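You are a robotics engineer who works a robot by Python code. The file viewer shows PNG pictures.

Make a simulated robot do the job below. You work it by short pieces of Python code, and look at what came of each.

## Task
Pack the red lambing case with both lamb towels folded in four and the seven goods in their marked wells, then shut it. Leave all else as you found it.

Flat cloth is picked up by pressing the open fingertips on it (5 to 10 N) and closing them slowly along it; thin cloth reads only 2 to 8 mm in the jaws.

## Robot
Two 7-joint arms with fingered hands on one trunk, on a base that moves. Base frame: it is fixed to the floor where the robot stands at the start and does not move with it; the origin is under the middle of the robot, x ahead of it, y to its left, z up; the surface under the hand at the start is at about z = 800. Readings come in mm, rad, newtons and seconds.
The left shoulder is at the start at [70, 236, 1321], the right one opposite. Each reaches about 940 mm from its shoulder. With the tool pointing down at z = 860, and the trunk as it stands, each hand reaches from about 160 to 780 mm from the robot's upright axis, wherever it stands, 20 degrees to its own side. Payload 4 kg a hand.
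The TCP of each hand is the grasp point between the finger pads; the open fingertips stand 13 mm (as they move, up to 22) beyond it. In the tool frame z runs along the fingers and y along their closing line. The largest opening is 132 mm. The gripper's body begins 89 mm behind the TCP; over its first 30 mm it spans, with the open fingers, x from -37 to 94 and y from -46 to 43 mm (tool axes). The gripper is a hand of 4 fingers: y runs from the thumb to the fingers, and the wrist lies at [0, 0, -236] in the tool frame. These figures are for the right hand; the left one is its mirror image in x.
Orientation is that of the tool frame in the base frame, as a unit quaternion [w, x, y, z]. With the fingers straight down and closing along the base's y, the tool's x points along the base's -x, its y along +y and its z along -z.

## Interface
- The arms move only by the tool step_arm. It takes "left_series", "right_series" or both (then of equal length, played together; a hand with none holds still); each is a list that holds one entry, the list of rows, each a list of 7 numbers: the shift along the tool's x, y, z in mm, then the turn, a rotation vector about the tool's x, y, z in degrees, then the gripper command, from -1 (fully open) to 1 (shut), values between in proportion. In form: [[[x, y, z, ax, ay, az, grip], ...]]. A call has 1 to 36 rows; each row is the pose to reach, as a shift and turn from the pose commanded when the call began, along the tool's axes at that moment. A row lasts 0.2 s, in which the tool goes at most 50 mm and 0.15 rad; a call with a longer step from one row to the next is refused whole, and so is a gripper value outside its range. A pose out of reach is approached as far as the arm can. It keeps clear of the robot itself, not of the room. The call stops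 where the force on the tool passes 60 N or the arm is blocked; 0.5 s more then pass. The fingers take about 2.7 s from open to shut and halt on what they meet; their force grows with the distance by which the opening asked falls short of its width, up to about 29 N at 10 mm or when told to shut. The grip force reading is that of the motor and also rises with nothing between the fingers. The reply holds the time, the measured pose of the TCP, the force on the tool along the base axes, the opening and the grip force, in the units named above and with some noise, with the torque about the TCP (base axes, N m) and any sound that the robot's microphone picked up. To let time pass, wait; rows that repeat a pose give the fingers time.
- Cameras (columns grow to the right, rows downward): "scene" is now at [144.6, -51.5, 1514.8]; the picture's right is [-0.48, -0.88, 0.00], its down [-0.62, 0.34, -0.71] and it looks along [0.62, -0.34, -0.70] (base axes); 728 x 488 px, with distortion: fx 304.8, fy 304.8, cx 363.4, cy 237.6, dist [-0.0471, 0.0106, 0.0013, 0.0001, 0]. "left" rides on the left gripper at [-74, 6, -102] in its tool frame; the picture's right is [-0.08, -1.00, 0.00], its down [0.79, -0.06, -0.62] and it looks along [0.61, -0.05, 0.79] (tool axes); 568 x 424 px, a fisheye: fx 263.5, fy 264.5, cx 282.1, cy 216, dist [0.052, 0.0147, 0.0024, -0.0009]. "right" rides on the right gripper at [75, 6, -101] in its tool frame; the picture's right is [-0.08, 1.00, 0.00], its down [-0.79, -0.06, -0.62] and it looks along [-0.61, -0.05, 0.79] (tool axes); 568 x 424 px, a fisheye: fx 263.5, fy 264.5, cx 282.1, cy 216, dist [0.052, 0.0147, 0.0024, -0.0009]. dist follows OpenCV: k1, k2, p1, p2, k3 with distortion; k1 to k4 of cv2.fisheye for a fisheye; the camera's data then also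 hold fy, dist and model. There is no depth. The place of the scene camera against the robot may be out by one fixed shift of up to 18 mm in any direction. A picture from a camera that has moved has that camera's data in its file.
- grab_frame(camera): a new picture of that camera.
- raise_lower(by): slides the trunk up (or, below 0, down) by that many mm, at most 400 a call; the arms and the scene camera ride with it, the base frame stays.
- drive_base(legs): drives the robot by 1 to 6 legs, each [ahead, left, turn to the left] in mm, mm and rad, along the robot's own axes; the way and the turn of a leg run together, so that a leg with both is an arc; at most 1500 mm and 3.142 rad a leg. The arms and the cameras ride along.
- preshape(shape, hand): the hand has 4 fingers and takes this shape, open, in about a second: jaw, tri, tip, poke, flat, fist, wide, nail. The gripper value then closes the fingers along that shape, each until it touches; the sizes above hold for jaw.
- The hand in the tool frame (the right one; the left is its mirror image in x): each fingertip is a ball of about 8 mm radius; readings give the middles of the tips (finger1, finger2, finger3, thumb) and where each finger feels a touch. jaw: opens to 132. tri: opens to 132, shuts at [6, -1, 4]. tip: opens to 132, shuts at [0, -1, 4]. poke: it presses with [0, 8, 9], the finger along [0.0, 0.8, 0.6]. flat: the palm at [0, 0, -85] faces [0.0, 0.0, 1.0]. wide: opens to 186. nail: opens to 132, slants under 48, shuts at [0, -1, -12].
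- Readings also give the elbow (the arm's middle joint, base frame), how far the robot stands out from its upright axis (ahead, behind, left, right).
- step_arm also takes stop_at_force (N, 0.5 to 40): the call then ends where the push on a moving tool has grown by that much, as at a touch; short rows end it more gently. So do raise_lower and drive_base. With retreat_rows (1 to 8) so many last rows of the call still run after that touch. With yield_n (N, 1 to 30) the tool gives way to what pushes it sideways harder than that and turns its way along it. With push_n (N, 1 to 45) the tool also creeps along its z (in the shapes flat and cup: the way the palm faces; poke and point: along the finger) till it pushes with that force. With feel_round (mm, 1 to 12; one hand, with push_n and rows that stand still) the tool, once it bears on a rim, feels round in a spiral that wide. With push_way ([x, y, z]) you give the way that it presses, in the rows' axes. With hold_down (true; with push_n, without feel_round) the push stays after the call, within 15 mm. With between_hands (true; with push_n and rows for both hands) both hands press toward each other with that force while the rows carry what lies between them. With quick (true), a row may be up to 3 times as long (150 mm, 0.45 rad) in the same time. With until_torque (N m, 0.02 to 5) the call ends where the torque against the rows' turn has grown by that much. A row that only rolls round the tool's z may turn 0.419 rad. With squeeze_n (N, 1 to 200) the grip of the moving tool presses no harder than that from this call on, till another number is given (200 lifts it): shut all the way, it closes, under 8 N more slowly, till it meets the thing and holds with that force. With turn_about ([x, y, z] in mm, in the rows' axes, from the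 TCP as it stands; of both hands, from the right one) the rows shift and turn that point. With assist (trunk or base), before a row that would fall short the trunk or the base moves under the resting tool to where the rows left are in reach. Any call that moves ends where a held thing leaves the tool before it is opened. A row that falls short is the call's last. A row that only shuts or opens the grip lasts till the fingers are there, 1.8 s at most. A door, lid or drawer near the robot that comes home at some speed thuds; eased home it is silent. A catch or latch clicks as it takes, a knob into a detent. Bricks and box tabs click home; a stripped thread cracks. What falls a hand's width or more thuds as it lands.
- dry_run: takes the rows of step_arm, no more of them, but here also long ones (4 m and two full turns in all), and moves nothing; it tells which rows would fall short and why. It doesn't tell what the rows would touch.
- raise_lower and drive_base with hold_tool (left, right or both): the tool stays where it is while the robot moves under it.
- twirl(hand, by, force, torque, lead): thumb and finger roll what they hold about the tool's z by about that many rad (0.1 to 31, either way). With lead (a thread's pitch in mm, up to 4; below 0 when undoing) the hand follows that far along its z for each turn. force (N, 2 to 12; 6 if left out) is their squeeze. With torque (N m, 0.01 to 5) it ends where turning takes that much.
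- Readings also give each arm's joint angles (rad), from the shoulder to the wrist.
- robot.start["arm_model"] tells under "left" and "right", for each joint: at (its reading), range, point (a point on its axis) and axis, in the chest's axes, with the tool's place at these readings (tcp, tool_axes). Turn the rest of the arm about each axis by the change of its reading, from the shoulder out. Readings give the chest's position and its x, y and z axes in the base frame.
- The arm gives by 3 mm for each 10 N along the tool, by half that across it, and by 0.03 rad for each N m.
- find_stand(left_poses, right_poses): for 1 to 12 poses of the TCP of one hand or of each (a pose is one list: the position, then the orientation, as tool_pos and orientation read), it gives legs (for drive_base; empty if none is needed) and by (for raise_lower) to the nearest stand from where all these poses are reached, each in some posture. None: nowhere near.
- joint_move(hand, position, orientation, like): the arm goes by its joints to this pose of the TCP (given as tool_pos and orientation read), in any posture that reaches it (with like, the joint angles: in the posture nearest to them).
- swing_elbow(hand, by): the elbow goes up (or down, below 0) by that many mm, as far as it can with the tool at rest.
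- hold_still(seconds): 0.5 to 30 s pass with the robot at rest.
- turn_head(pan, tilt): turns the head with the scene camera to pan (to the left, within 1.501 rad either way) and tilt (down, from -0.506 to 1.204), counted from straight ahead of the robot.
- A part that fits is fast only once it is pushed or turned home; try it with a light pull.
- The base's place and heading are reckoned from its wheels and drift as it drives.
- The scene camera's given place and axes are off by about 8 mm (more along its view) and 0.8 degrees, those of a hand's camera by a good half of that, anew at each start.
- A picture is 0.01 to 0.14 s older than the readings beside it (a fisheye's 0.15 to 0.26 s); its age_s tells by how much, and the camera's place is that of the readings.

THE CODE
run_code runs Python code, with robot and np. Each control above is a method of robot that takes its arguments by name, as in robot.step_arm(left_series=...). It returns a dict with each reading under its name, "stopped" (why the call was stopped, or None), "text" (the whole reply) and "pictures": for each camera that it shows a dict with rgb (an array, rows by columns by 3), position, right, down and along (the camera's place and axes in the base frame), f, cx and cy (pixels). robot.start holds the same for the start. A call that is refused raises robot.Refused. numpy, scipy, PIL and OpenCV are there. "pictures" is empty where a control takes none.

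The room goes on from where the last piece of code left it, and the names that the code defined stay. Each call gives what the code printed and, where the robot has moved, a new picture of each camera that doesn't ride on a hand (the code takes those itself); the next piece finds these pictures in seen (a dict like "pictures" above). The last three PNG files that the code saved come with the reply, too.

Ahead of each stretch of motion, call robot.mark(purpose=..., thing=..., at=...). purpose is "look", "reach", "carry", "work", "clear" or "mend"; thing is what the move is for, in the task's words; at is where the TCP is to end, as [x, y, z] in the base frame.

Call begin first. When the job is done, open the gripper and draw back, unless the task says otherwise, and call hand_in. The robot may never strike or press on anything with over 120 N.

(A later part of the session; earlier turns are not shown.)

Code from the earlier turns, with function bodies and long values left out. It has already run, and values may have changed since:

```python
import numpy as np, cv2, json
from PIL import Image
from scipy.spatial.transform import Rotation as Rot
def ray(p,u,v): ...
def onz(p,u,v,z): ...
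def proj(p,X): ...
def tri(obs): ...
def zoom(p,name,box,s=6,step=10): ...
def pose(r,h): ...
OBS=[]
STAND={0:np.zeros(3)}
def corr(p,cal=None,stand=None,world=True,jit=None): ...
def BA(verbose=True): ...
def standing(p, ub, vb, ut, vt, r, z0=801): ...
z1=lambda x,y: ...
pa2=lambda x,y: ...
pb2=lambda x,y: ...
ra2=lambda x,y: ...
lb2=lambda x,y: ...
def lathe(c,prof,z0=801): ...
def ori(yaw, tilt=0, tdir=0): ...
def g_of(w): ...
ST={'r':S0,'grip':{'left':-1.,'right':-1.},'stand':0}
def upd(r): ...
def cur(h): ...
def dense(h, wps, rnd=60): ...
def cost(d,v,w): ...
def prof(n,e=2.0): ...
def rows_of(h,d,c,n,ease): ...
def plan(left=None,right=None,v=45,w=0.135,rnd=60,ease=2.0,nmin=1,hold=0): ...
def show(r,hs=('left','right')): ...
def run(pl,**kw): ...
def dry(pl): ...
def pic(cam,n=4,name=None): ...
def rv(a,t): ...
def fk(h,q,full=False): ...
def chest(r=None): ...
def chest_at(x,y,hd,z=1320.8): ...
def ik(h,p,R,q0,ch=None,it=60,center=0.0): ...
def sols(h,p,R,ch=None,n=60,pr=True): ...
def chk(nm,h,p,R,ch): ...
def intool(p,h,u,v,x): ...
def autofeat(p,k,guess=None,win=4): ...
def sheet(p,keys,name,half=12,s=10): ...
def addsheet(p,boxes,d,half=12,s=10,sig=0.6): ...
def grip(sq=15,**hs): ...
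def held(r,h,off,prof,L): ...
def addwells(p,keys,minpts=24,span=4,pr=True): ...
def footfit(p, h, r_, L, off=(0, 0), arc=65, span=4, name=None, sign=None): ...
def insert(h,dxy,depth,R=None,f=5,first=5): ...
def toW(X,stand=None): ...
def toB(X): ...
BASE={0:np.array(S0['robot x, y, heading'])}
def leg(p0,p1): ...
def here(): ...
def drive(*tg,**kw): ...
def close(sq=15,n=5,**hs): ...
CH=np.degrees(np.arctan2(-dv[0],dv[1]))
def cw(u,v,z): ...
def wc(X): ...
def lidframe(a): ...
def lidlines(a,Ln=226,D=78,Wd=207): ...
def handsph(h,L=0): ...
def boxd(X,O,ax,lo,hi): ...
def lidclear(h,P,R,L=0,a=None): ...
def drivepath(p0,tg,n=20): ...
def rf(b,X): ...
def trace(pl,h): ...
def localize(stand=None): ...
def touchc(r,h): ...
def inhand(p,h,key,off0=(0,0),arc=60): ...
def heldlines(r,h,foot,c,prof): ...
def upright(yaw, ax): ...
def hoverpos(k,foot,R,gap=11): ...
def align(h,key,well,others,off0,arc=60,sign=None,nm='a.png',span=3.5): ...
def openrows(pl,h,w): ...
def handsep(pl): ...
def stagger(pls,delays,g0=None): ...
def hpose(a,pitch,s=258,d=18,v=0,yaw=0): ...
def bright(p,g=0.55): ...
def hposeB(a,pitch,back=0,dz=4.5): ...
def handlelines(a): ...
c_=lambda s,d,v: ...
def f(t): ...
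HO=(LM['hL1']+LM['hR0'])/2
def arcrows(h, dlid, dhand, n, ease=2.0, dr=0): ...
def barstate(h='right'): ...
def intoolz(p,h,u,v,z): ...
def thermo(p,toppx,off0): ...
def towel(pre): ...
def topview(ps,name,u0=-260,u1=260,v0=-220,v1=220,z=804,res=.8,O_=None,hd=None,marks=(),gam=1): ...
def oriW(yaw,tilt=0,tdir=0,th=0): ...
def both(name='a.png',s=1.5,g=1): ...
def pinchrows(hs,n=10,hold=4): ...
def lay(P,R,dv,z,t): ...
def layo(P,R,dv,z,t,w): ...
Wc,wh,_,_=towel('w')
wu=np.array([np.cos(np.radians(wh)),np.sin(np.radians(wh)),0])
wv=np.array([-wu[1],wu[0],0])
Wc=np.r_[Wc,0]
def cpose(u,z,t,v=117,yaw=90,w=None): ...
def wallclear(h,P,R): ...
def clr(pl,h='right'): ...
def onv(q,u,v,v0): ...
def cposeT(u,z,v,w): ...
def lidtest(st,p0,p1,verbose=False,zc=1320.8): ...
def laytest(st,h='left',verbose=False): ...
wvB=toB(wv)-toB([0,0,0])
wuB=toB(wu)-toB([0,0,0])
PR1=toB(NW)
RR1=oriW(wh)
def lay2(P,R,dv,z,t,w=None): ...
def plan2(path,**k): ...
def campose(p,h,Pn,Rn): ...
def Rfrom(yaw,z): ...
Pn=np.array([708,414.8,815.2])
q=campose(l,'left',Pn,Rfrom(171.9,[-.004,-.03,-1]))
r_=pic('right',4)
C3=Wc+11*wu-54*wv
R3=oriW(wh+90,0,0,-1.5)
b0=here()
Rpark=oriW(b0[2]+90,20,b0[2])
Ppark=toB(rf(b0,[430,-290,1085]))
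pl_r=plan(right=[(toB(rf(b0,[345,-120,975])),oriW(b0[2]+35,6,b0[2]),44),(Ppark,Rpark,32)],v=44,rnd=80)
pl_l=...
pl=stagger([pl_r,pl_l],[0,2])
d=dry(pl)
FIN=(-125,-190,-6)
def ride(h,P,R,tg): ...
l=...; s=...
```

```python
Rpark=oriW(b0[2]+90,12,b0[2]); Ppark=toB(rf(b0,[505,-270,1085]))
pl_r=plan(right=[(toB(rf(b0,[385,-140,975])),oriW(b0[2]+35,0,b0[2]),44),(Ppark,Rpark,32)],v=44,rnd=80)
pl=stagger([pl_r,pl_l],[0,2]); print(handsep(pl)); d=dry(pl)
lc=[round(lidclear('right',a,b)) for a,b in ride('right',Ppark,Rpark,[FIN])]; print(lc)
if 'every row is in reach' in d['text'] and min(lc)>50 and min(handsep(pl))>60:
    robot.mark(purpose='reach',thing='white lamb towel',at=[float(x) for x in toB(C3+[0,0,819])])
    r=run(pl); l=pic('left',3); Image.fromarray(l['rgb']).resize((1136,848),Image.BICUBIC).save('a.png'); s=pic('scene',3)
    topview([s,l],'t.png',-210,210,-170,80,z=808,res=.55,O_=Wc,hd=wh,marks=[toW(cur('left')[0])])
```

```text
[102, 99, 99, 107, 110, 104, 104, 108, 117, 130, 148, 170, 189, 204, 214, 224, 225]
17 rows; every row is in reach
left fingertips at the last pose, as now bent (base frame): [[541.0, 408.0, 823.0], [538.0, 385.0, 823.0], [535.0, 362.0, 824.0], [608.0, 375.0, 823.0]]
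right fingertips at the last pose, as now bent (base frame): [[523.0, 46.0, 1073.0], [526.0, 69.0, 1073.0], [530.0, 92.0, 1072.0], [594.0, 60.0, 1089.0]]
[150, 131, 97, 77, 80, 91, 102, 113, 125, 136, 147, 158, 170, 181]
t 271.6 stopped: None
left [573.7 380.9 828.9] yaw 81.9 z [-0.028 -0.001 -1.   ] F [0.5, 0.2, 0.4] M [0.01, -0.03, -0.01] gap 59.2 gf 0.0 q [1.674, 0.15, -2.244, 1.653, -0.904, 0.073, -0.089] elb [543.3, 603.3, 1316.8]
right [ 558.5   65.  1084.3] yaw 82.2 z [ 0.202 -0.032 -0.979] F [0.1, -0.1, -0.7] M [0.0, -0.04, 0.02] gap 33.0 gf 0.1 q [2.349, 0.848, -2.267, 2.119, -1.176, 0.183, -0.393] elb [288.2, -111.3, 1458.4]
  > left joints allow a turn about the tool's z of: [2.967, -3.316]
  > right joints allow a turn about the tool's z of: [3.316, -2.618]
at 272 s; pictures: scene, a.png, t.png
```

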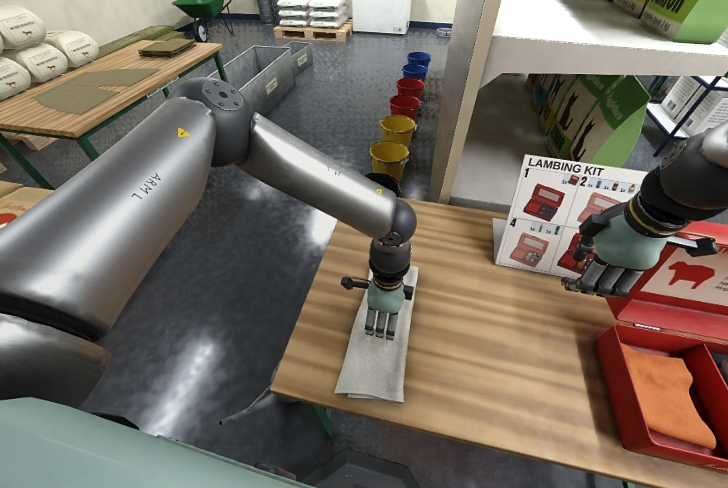

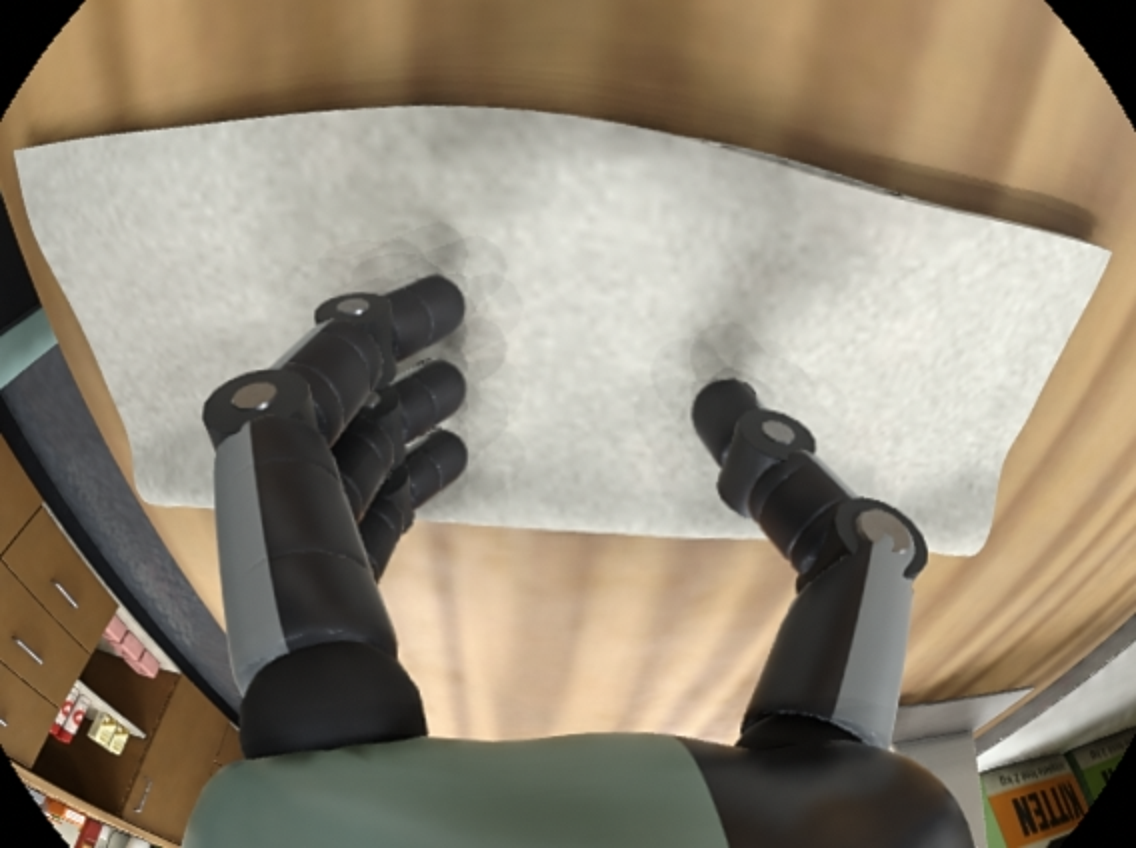

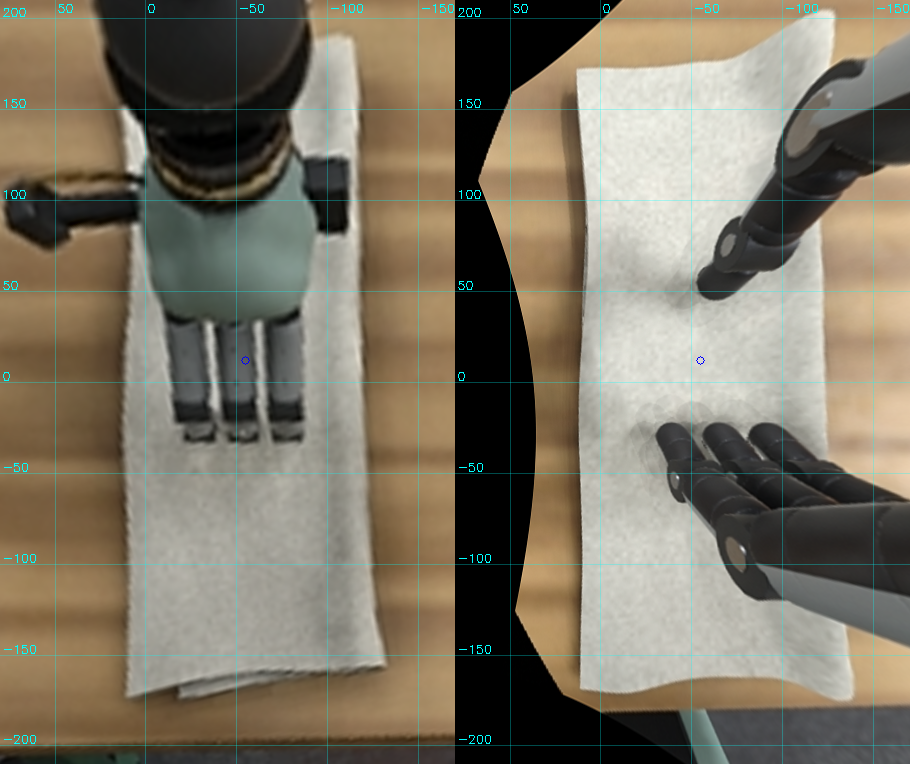

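```python
robot.mark(purpose='work',thing='white lamb towel',at=[float(x) for x in toB(C3+[0,0,819])])
g=ST['grip']['left']
r=run({'left_series':[[[0,0,0,0,0,0,g]]*7]},push_n=7)
r=run(pinchrows(['left']),push_n=7,squeeze_n=20); print(r['left_fingertips'])
l=pic('left',3); Image.fromarray(l['rgb']).resize((1136,848),Image.BICUBIC).save('a.png'); s=pic('scene',3)
topview([s,l],'t.png',-210,210,-170,80,z=808,res=.55,O_=Wc,hd=wh,marks=[toW(cur('left')[0])])
```

```text
t 273.3 stopped: None
left [573.  381.1 819.2] yaw 82.0 z [-0.026 -0.001 -1.   ] F [-0.3, 1.2, 5.4] M [0.02, -0.02, -0.02] gap 59.2 gf 0.1 q [1.651, 0.143, -2.251, 1.634, -0.895, 0.063, -0.098] elb [544.0, 603.0, 1306.7]
  > left_mean force: [0.39, 0.51, 3.04]
  > right_mean force: [-0.1, -0.22, -0.03]
  > left joints allow a turn about the tool's z of: [2.967, -3.316]
t 278.3 stopped: None
left [572.4 379.9 817.1] yaw 82.1 z [-0.031 -0.001 -1.   ] F [-0.1, 1.7, 6.9] M [0.01, 0.07, 0.01] gap 13.2 gf 20.3 q [1.646, 0.141, -2.251, 1.625, -0.894, 0.066, -0.103] elb [543.1, 601.8, 1307.6]
  > left_mean force: [-0.9, 0.38, 6.66]
  > right_mean force: [-0.02, 0.06, -0.01]
  > left joints allow a turn about the tool's z of: [2.967, -3.316]
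[[-23.5, 9.3, 2.9], [-0.9, 14.7, 4.4], [23.3, 9.5, 2.9], [-0.5, -7.3, 0.2]]
at 278 s; pictures: scene, a.png, t.png
```

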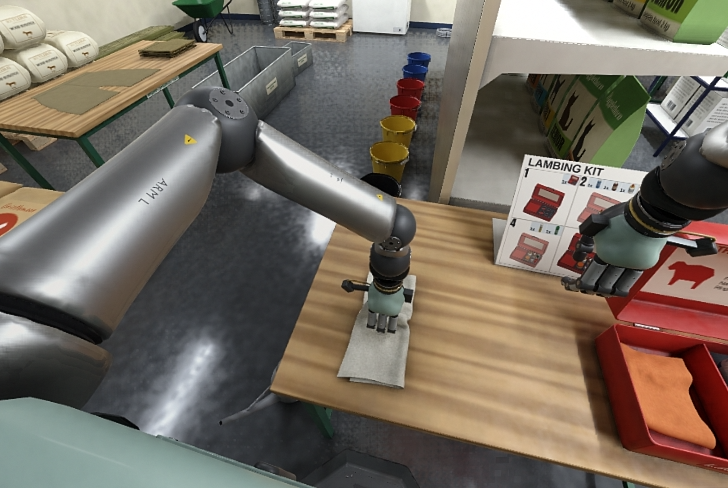

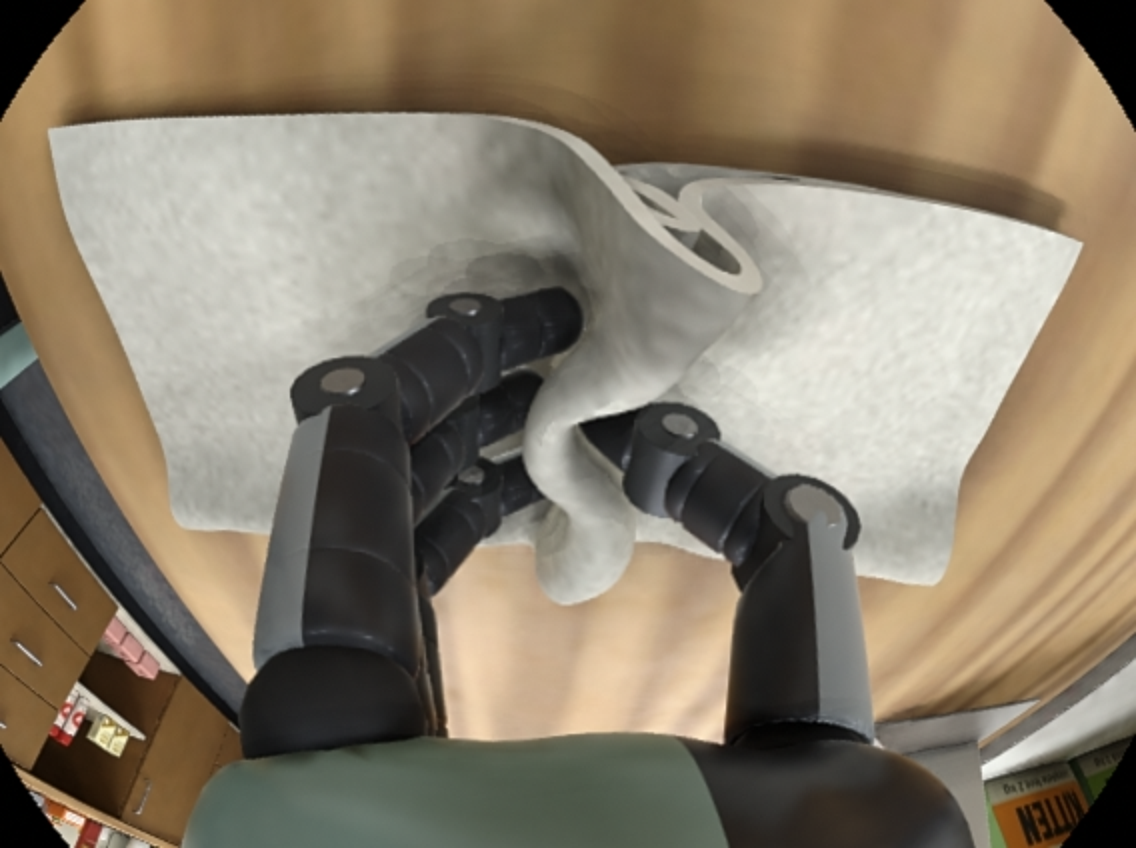

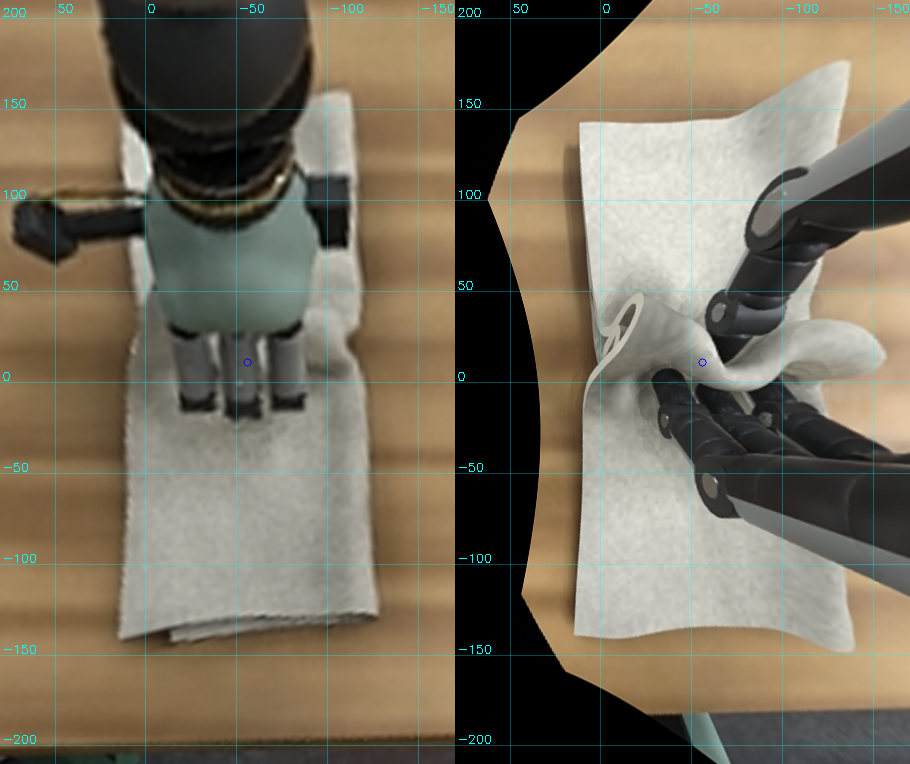

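```python
P,R=cur('left'); b0=here(); Pc=toB(rf(b0,[555,62,1095])); Rc=oriW(b0[2]+90,2,b0[2])
rd=ride('left',Pc,Rc,[FIN]); print([round(lidclear('left',a,b)) for a,b in rd]); print([wc(a).round().tolist() for a,b in rd[-5:]])
pl=plan(left=[(np.r_[P[:2],850],None,None),(np.r_[P[:2],990],oriW(wh+90),None),(Pc,Rc,None)],v=24,rnd=40); d=dry(pl); print(min(handsep(pl)))
if 'every row is in reach' in d['text']:
    robot.mark(purpose='carry',thing='white lamb towel',at=[float(x) for x in toB(cw(-158,117,885))])
    r=run(pl); print(r['left_fingertips'])
    l=pic('left',3); Image.fromarray(l['rgb']).resize((1136,848),Image.BICUBIC).save('a.png'); s=pic('scene',3); zoom(s,'z.png',(280,150,440,330),6)
```

```text
[458, 414, 371, 330, 291, 254, 218, 183, 145, 115, 98, 101, 112, 124]
[[-101.0, 298.0, 1095.0], [-113.0, 251.0, 1095.0], [-125.0, 205.0, 1095.0], [-137.0, 158.0, 1095.0], [-149.0, 111.0, 1095.0]]
15 rows; every row is in reach
left fingertips at the last pose, as now bent (base frame): [[646.0, 411.0, 1090.0], [637.0, 389.0, 1089.0], [639.0, 366.0, 1090.0], [659.0, 386.0, 1094.0]]
187
t 281.8 stopped: None
left [ 650.8  386.5 1093.2] yaw 82.0 z [ 0.038 -0.004 -0.999] F [-0.1, 0.6, -0.7] M [-0.02, 0.01, 0.0] gap 7.6 gf 20.1 q [2.145, 0.234, -2.077, 1.632, -1.171, 0.494, -0.211] elb [499.7, 637.7, 1478.2]
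  > left joints allow a turn about the tool's z of: [2.967, -3.316]
[[-23.2, 7.1, 3.6], [-0.1, 15.1, 5.6], [22.9, 5.9, 3.1], [-0.2, -7.5, 0.5]]
at 283 s; pictures: scene, a.png, z.png
```

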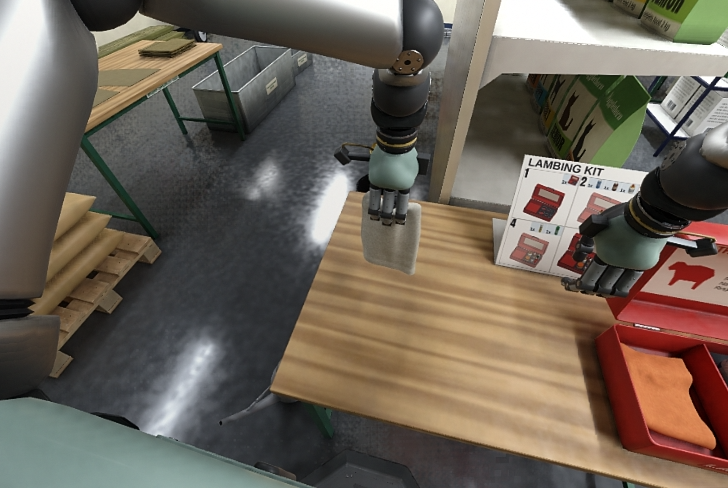

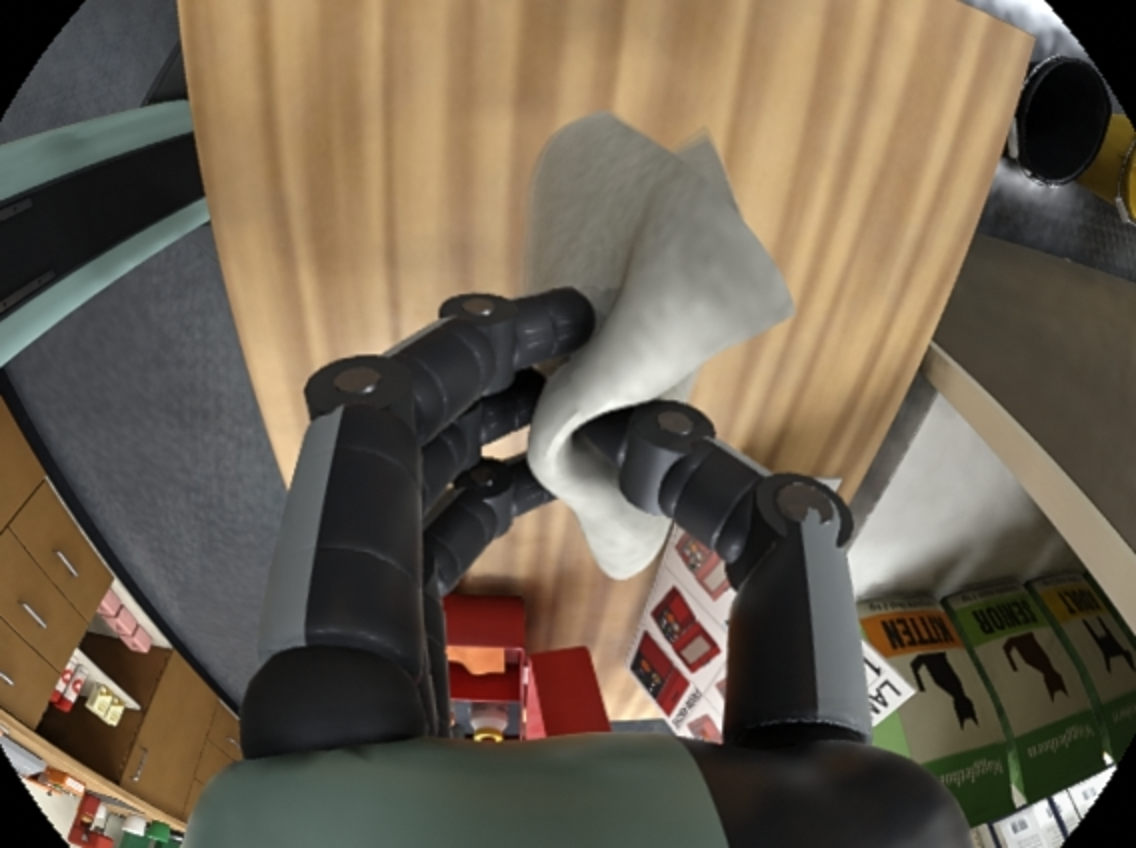

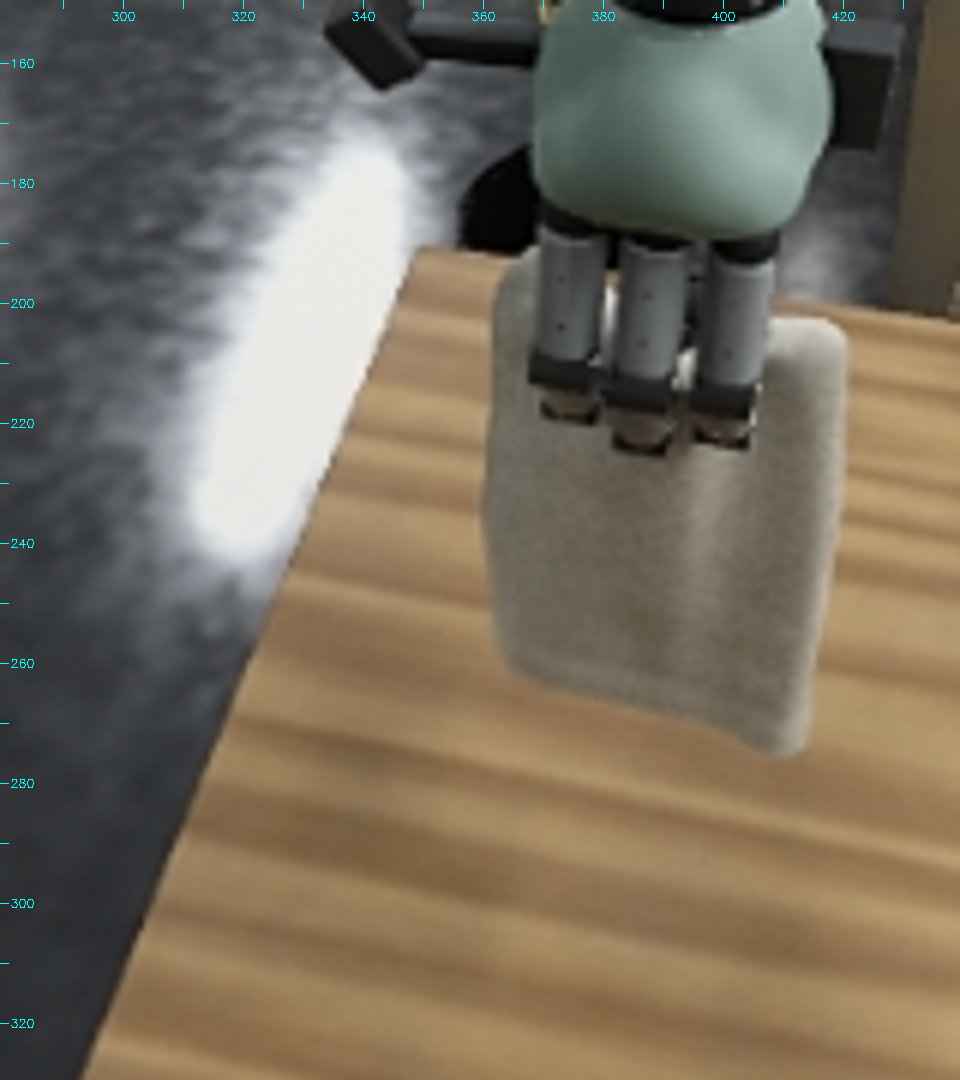

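```python
l=pic('left',4); r_=pic('right',4); ims=[]
th=np.linspace(0,2*np.pi,60); circ=np.c_[FIN[0]+300*np.cos(th),FIN[1]+300*np.sin(th),0*th]
for p_ in(l,r_):
    q=corr(p_); im=np.array(Image.fromarray(bright(p_,1.0)['rgb']).resize((852,636),Image.BICUBIC))
    for a in proj(q,circ):
        if 0<a[0]<568 and 0<a[1]<424: cv2.circle(im,(int(a[0]*1.5),int(a[1]*1.5)),2,(255,255,0),-1)
    ims.append(im)
Image.fromarray(np.hstack(ims)).save('a.png')
print(len(OBS), sorted(set((o[0]['name'],o[0]['cam'],o[0]['stand']) for o in OBS)))
print({k:np.round(v,1).tolist() for k,v in BASE.items()})
```

```text
251 [('L0', 'left', 0), ('L132', 'left', 6), ('L15', 'left', 1), ('L22', 'left', 2), ('L3', 'left', 0), ('L33', 'left', 3), ('L40', 'left', 4), ('L45', 'left', 4), ('L50', 'left', 4), ('L73', 'left', 5), ('P0', 'scene', 0), ('P1', 'scene', 0), ('R0', 'right', 0), ('R16', 'right', 1), ('R34', 'right', 3), ('R4', 'right', 0), ('R41', 'right', 4), ('R42', 'right', 4), ('R74', 'right', 5), ('R9', 'right', 0), ('S131', 'scene', 6), ('S14', 'scene', 1), ('S2', 'scene', 0), ('S21', 'scene', 2), ('S32', 'scene', 3), ('S39', 'scene', 4), ('S49', 'scene', 4), ('S72', 'scene', 5)]
{0: [3.0, -1.4, 0.0], 1: [219.6, 223.6, 0.2], 2: [4.3, -225.2, -0.4], 3: [264.4, 164.0, -0.0], 4: [-6.2, -124.2, -0.5], 5: [69.0, 183.1, -0.2], 6: [94.5, 401.0, -0.1]}
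at 284 s; pictures: a.png
```

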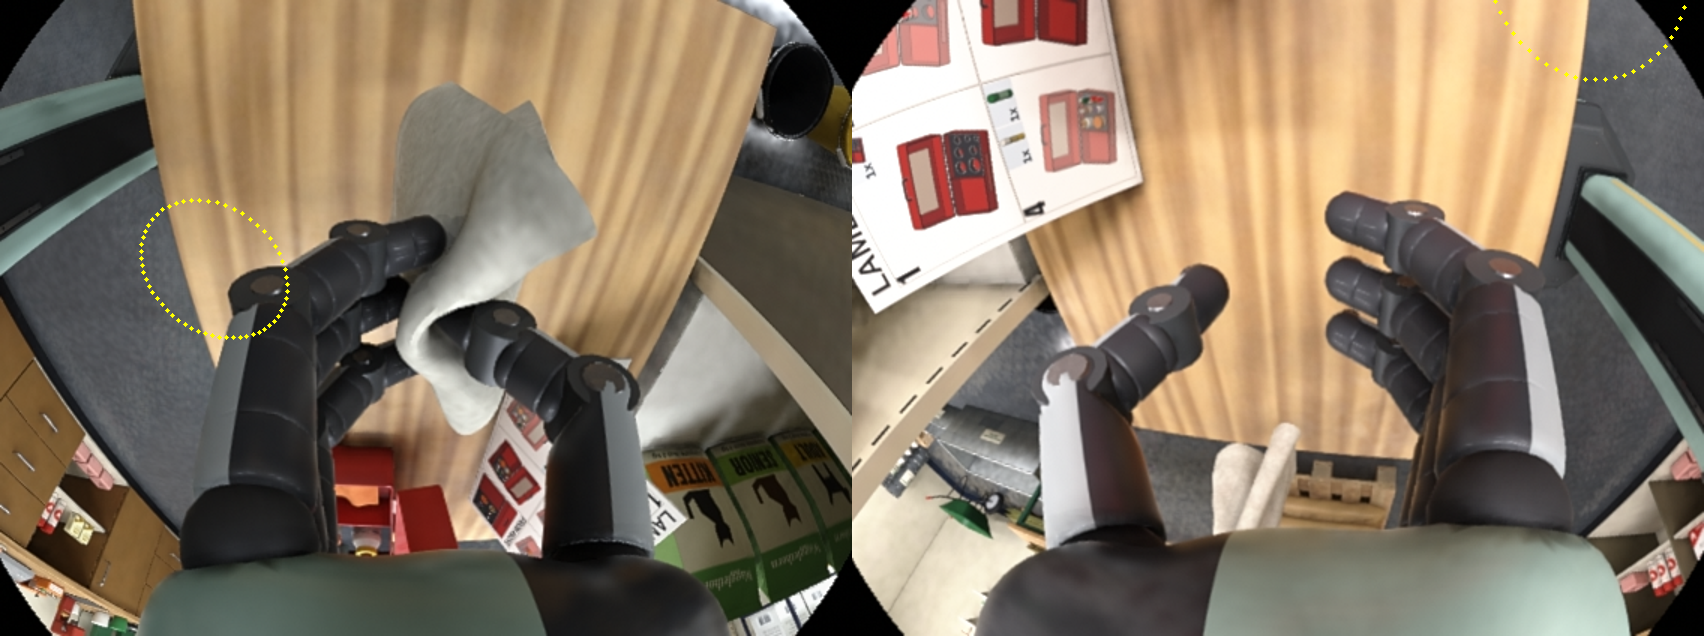

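```python
qr=corr(r_); P=toW(cur('left')[0])
for nm,u,v in(('near half',(1290-852)/1.5,424/1.5),('far half',(1238-852)/1.5,444/1.5)):
    o,d=ray(qr,u,v); t=((P-o)@wv-50)/(d@wv); X=o+t*d-P; print(nm,(X@wu).round(),X[2].round())
robot.mark(purpose='carry',thing='white lamb towel',at=[float(x) for x in toB(cw(-149,111,1095))])
r=drive(FIN)
s=pic('scene',6); l=pic('left',4); r_=pic('right',4)
bx=sheet(s,['tNL','tFL','tNR','cardL','cardTL','cardTR','hL0','hL1','hR0','hR1','divB'],'z.png'); Image.fromarray(np.hstack([l['rgb'],r_['rgb']])).resize((1704,636),Image.BICUBIC).save('a.png')
```

```text
near half -12.0 -168.0
far half 39.0 -133.0
legs [[-151.866, -618.195, 0.019]] now [-119.3 -182.7   -6.3]
t 288.6 stopped: None
left [ 428.7 -194.3 1093.9] yaw 82.8 z [ 0.038  0.002 -0.999] F [0.2, -0.6, -0.8] M [0.0, 0.05, 0.0] gap 7.6 gf 19.9 q [2.145, 0.234, -2.077, 1.632, -1.171, 0.492, -0.209] elb [272.7, 56.9, 1472.0]
right [ 341.8 -515.8 1084.9] yaw 83.0 z [ 0.2   -0.025 -0.979] F [-0.3, -0.3, 0.2] M [0.02, -0.03, -0.05] gap 33.0 gf 0.0 q [2.349, 0.852, -2.267, 2.119, -1.175, 0.183, -0.394] elb [73.2, -691.9, 1458.4]
at 291 s; pictures: scene, z.png, a.png
```

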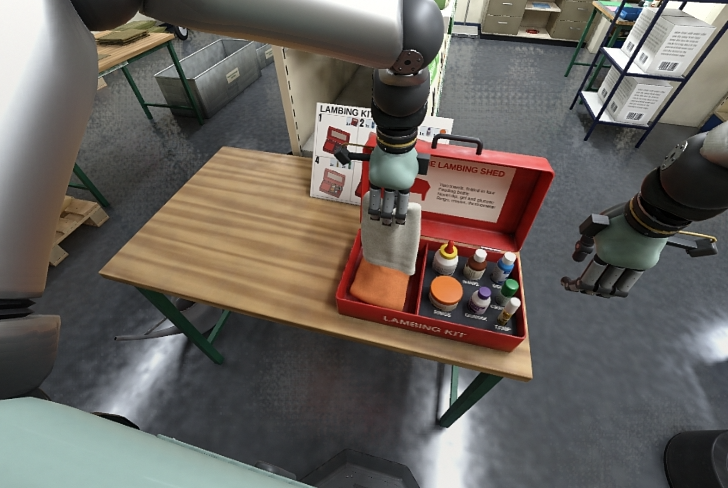

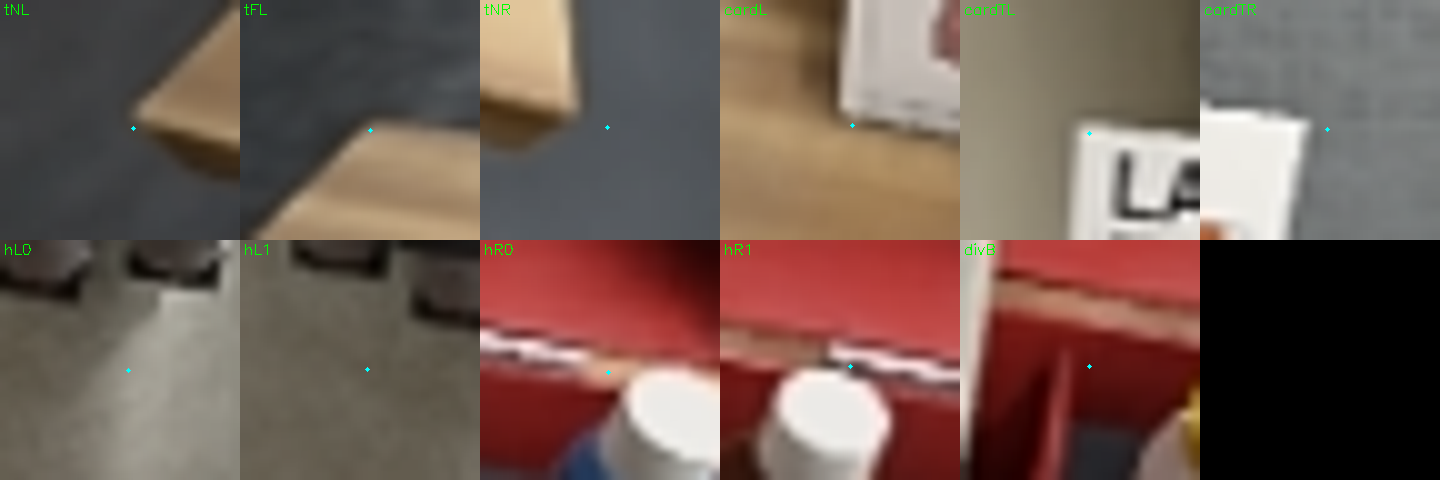

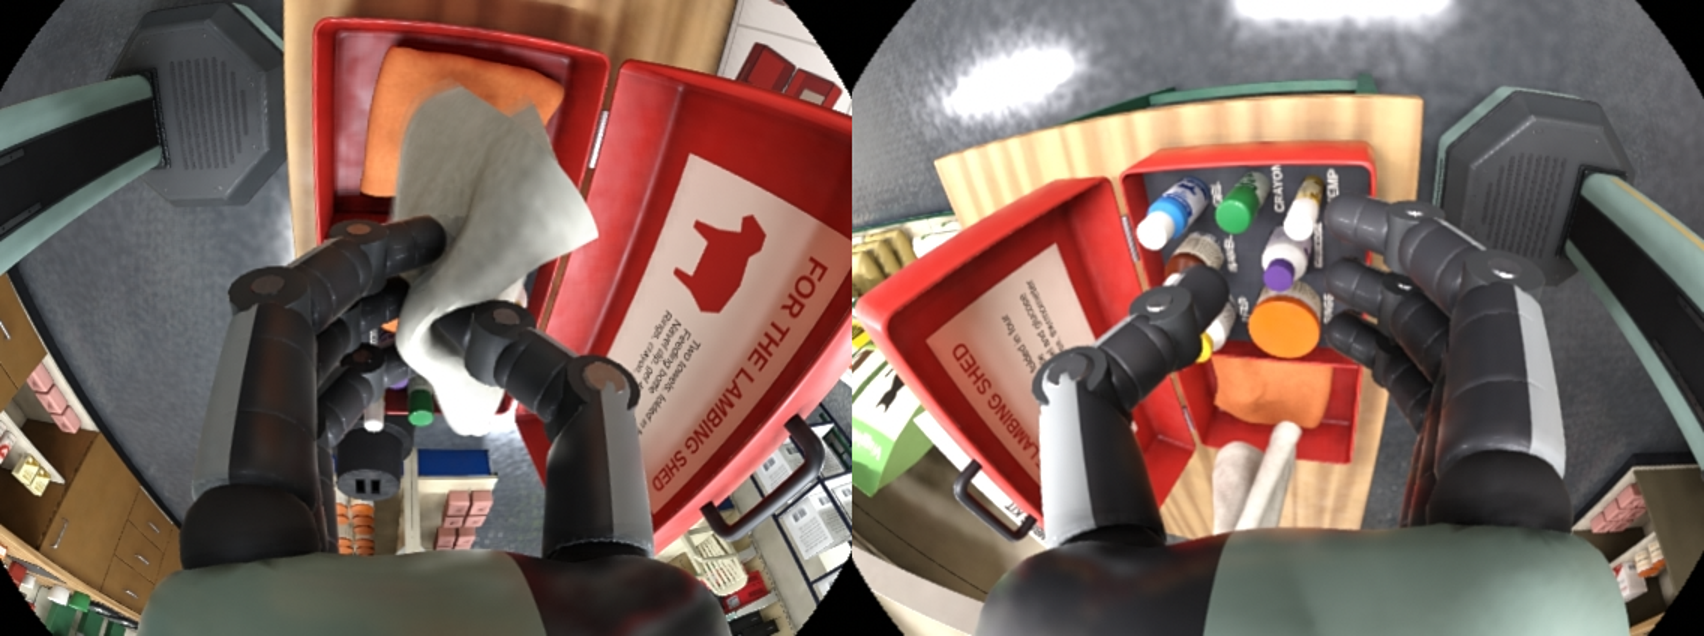

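```python
addsheet(s,bx,{'tNL':(133,113),'tFL':(367,122),'tNR':(580,112),'cardL':(841,110),'cardTL':(1078,124),'cardTR':(1309,121),'hR0':(585,357),'hR1':(829,349),'divB':(1064,351)})
localize()
bxl=sheet(l,['hL0','hL1'],'z.png'); bxr=sheet(r_,['tNR','hR0','hR1','hL0','hL1'],'z2.png')
Image.fromarray(np.vstack([np.array(Image.open('z.png')),np.array(Image.open('z2.png'))])).save('z.png')
zoom(r_,'a.png',(230,270,320,360),9); zoom(s,'g.png',(350,190,430,290),9)
```

```text
stand 7 [ 4.78 -2.78  0.77] rms 0.44 here [-123.6 -188.9   -6.2]
at 291 s; pictures: z.png, a.png, g.png
```

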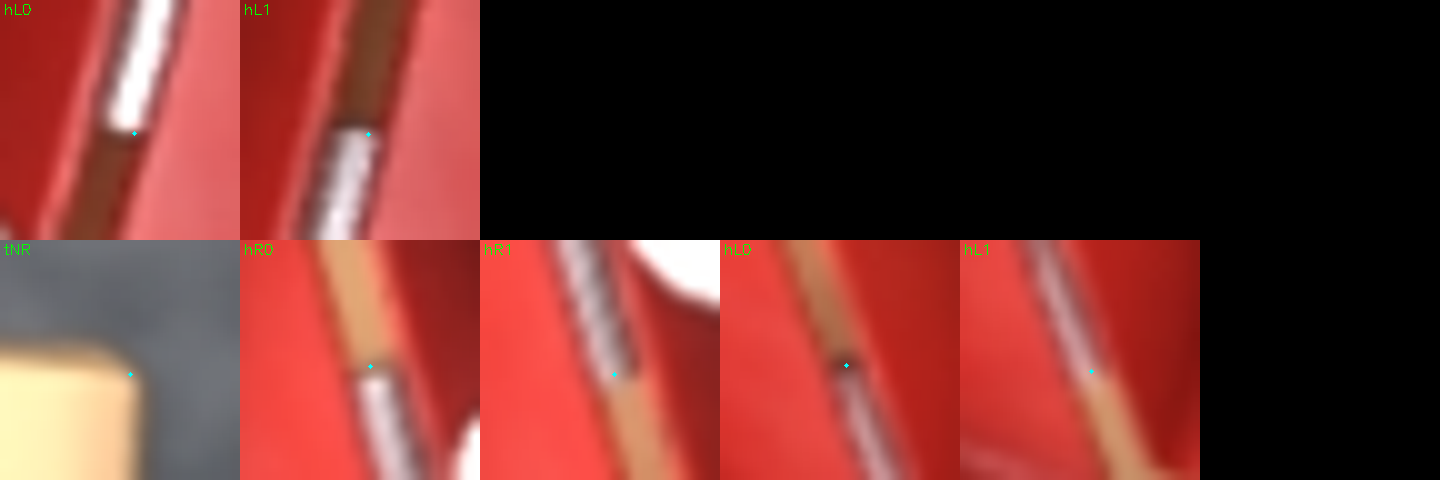

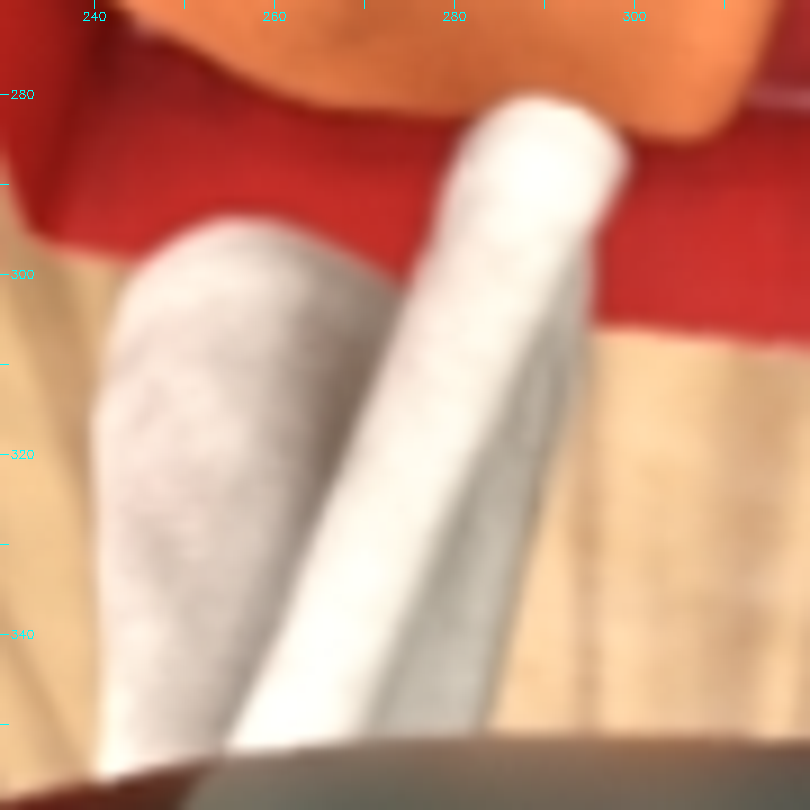

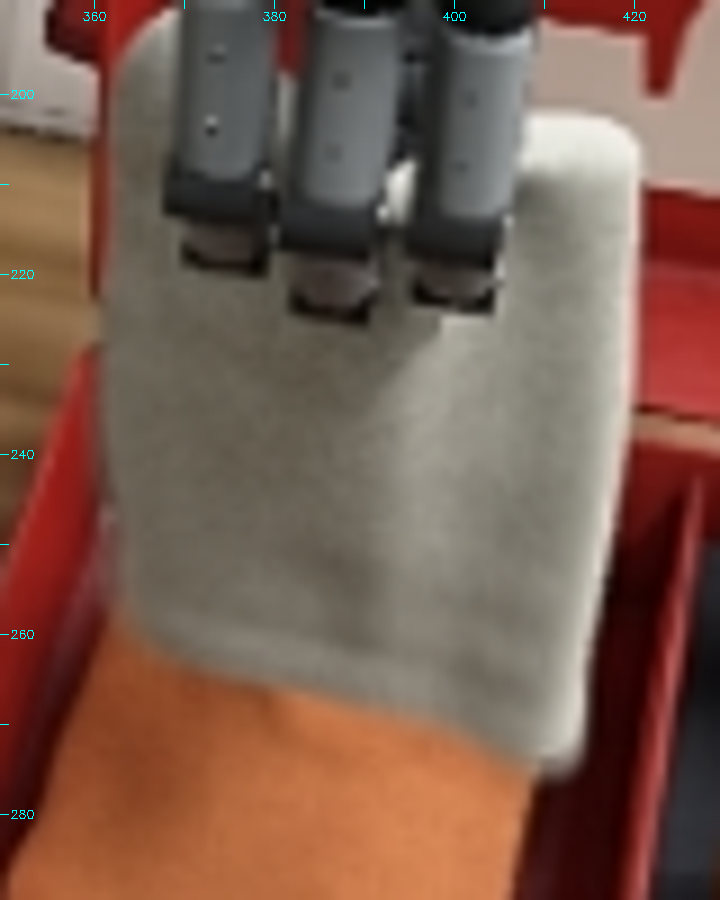

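```python
addsheet(l,bxl,{'hL0':(124,132),'hL1':(357,128)}); addsheet(r_,bxr,{'tNR':(139,135),'hR0':(374,130),'hR1':(619,139),'hL0':(846,128),'hL1':(1094,136)},sig=.8)
localize()
qs,ql,qr=corr(s),corr(l),corr(r_); P=wc(toW(cur('left')[0])); print('tcp',P.round())
X,e=tri([(qs,411,275.5),(qr,290,280.5)]); print('near half, fold side',(wc(X)-P).round(),e)
X,e=tri([(qs,364,260),(ql,303,58)]); print('near half, open side',(wc(X)-P).round(),e)
for v0 in(-50,-35,-20): print('far half fold side',v0,(onv(qr,256,293.5,P[1]+v0)-P).round())
for dz in(-145,-160): print('far half open corner',(wc(onz(ql,354,67,P[2]+dz))-P).round())
topview([s,l,r_],'t.png',-260,20,-30,240,z=825,res=.6,O_=HO,hd=CH)
```

```text
stand 7 [ 5.63 -3.28  0.79] rms 0.47 here [-122.8 -189.4   -6.2]
tcp [-147.  108. 1094.]
near half, fold side [ -12.  -58. -165.] [4.3, 4.3]
near half, open side [  20.   57. -192.] [0.3, 0.3]
far half fold side -50 [  42.  -50. -133.]
far half fold side -35 [  47.  -35. -143.]
far half fold side -20 [  52.  -20. -153.]
far half open corner [  62.   58. -145.]
far half open corner [  67.   57. -160.]
at 291 s; pictures: t.png
```

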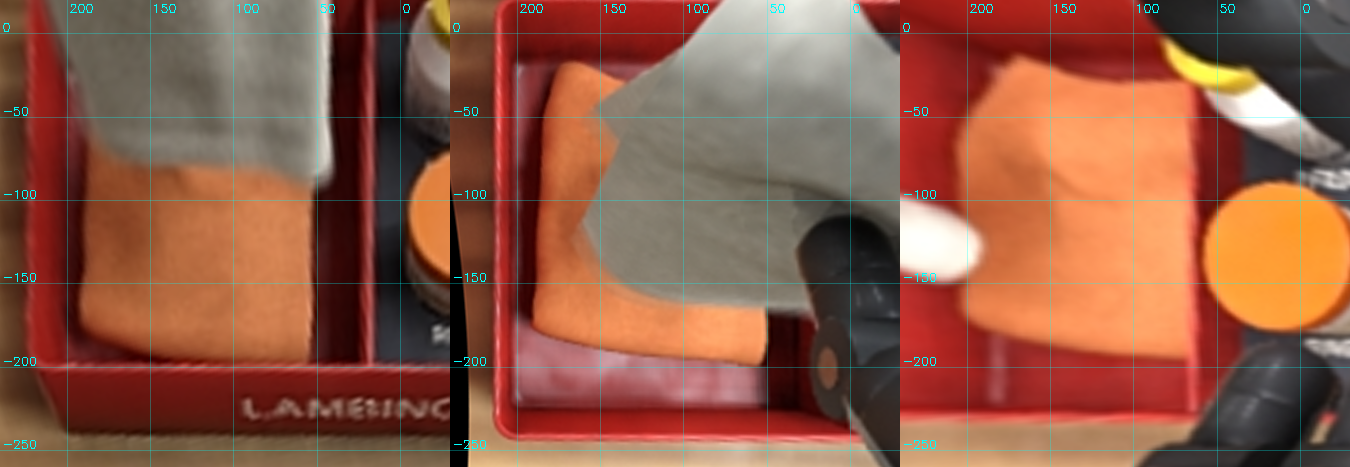

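```python
UB=toB(cw(1,0,0))-toB(cw(0,0,0)); VB=toB(cw(0,1,0))-toB(cw(0,0,0))
path=[(-92,1046,2),(-78,1021,3),(-38,999,3),(-76,976,6),(-108,938,9)]
pl=plan(left=[cpose(*w,v=114) for w in path],v=16,rnd=20); clr(pl,'left'); d=dry(pl)
if 'every row is in reach' in d['text']:
    robot.mark(purpose='carry',thing='white lamb towel',at=[float(x) for x in toB(cw(-160,114,888))])
    r=run(pl); l,r_=both('a.png'); s=pic('scene',3); zoom(s,'z.png',(325,200,445,330),8)
```

```text
[-145.  108. 1091.] lid 119 wall 202
[-136.  109. 1084.] lid 109 wall 197
[-124.  110. 1074.] lid 96 wall 188
[-113.  112. 1064.] lid 83 wall 180
[-102.  113. 1054.] lid 70 wall 171
[ -91.  114. 1043.] lid 58 wall 159
[ -83.  114. 1030.] lid 48 wall 145
[ -73.  114. 1019.] lid 36 wall 131
[ -60.  114. 1011.] lid 22 wall 121
[ -48.  114. 1002.] lid 9 wall 110
[-53. 114. 990.] lid 13 wall 99
[-66. 114. 982.] lid 25 wall 95
[-78. 114. 972.] lid 36 wall 90
[-88. 114. 961.] lid 45 wall 86
[-98. 114. 950.] lid 54 wall 81
[-106.  114.  941.] lid 60 wall 75
[-108.  114.  938.] lid 62 wall 73
17 rows; every row is in reach
left fingertips at the last pose, as now bent (base frame): [[465.0, -169.0, 933.0], [455.0, -191.0, 930.0], [461.0, -215.0, 933.0], [477.0, -193.0, 937.0]]
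t 295.0 stopped: None
left [ 469.  -194.4  936.6] yaw 83.3 z [ 0.153 -0.019 -0.988] F [-0.1, 0.7, -0.1] M [0.01, 0.05, 0.0] gap 7.4 gf 20.0 q [1.833, 0.215, -2.15, 1.543, -1.014, 0.115, -0.236] elb [312.2, 44.7, 1372.0]
  > left joints allow a turn about the tool's z of: [2.967, -3.491]
at 295 s; pictures: scene, a.png, z.png
```

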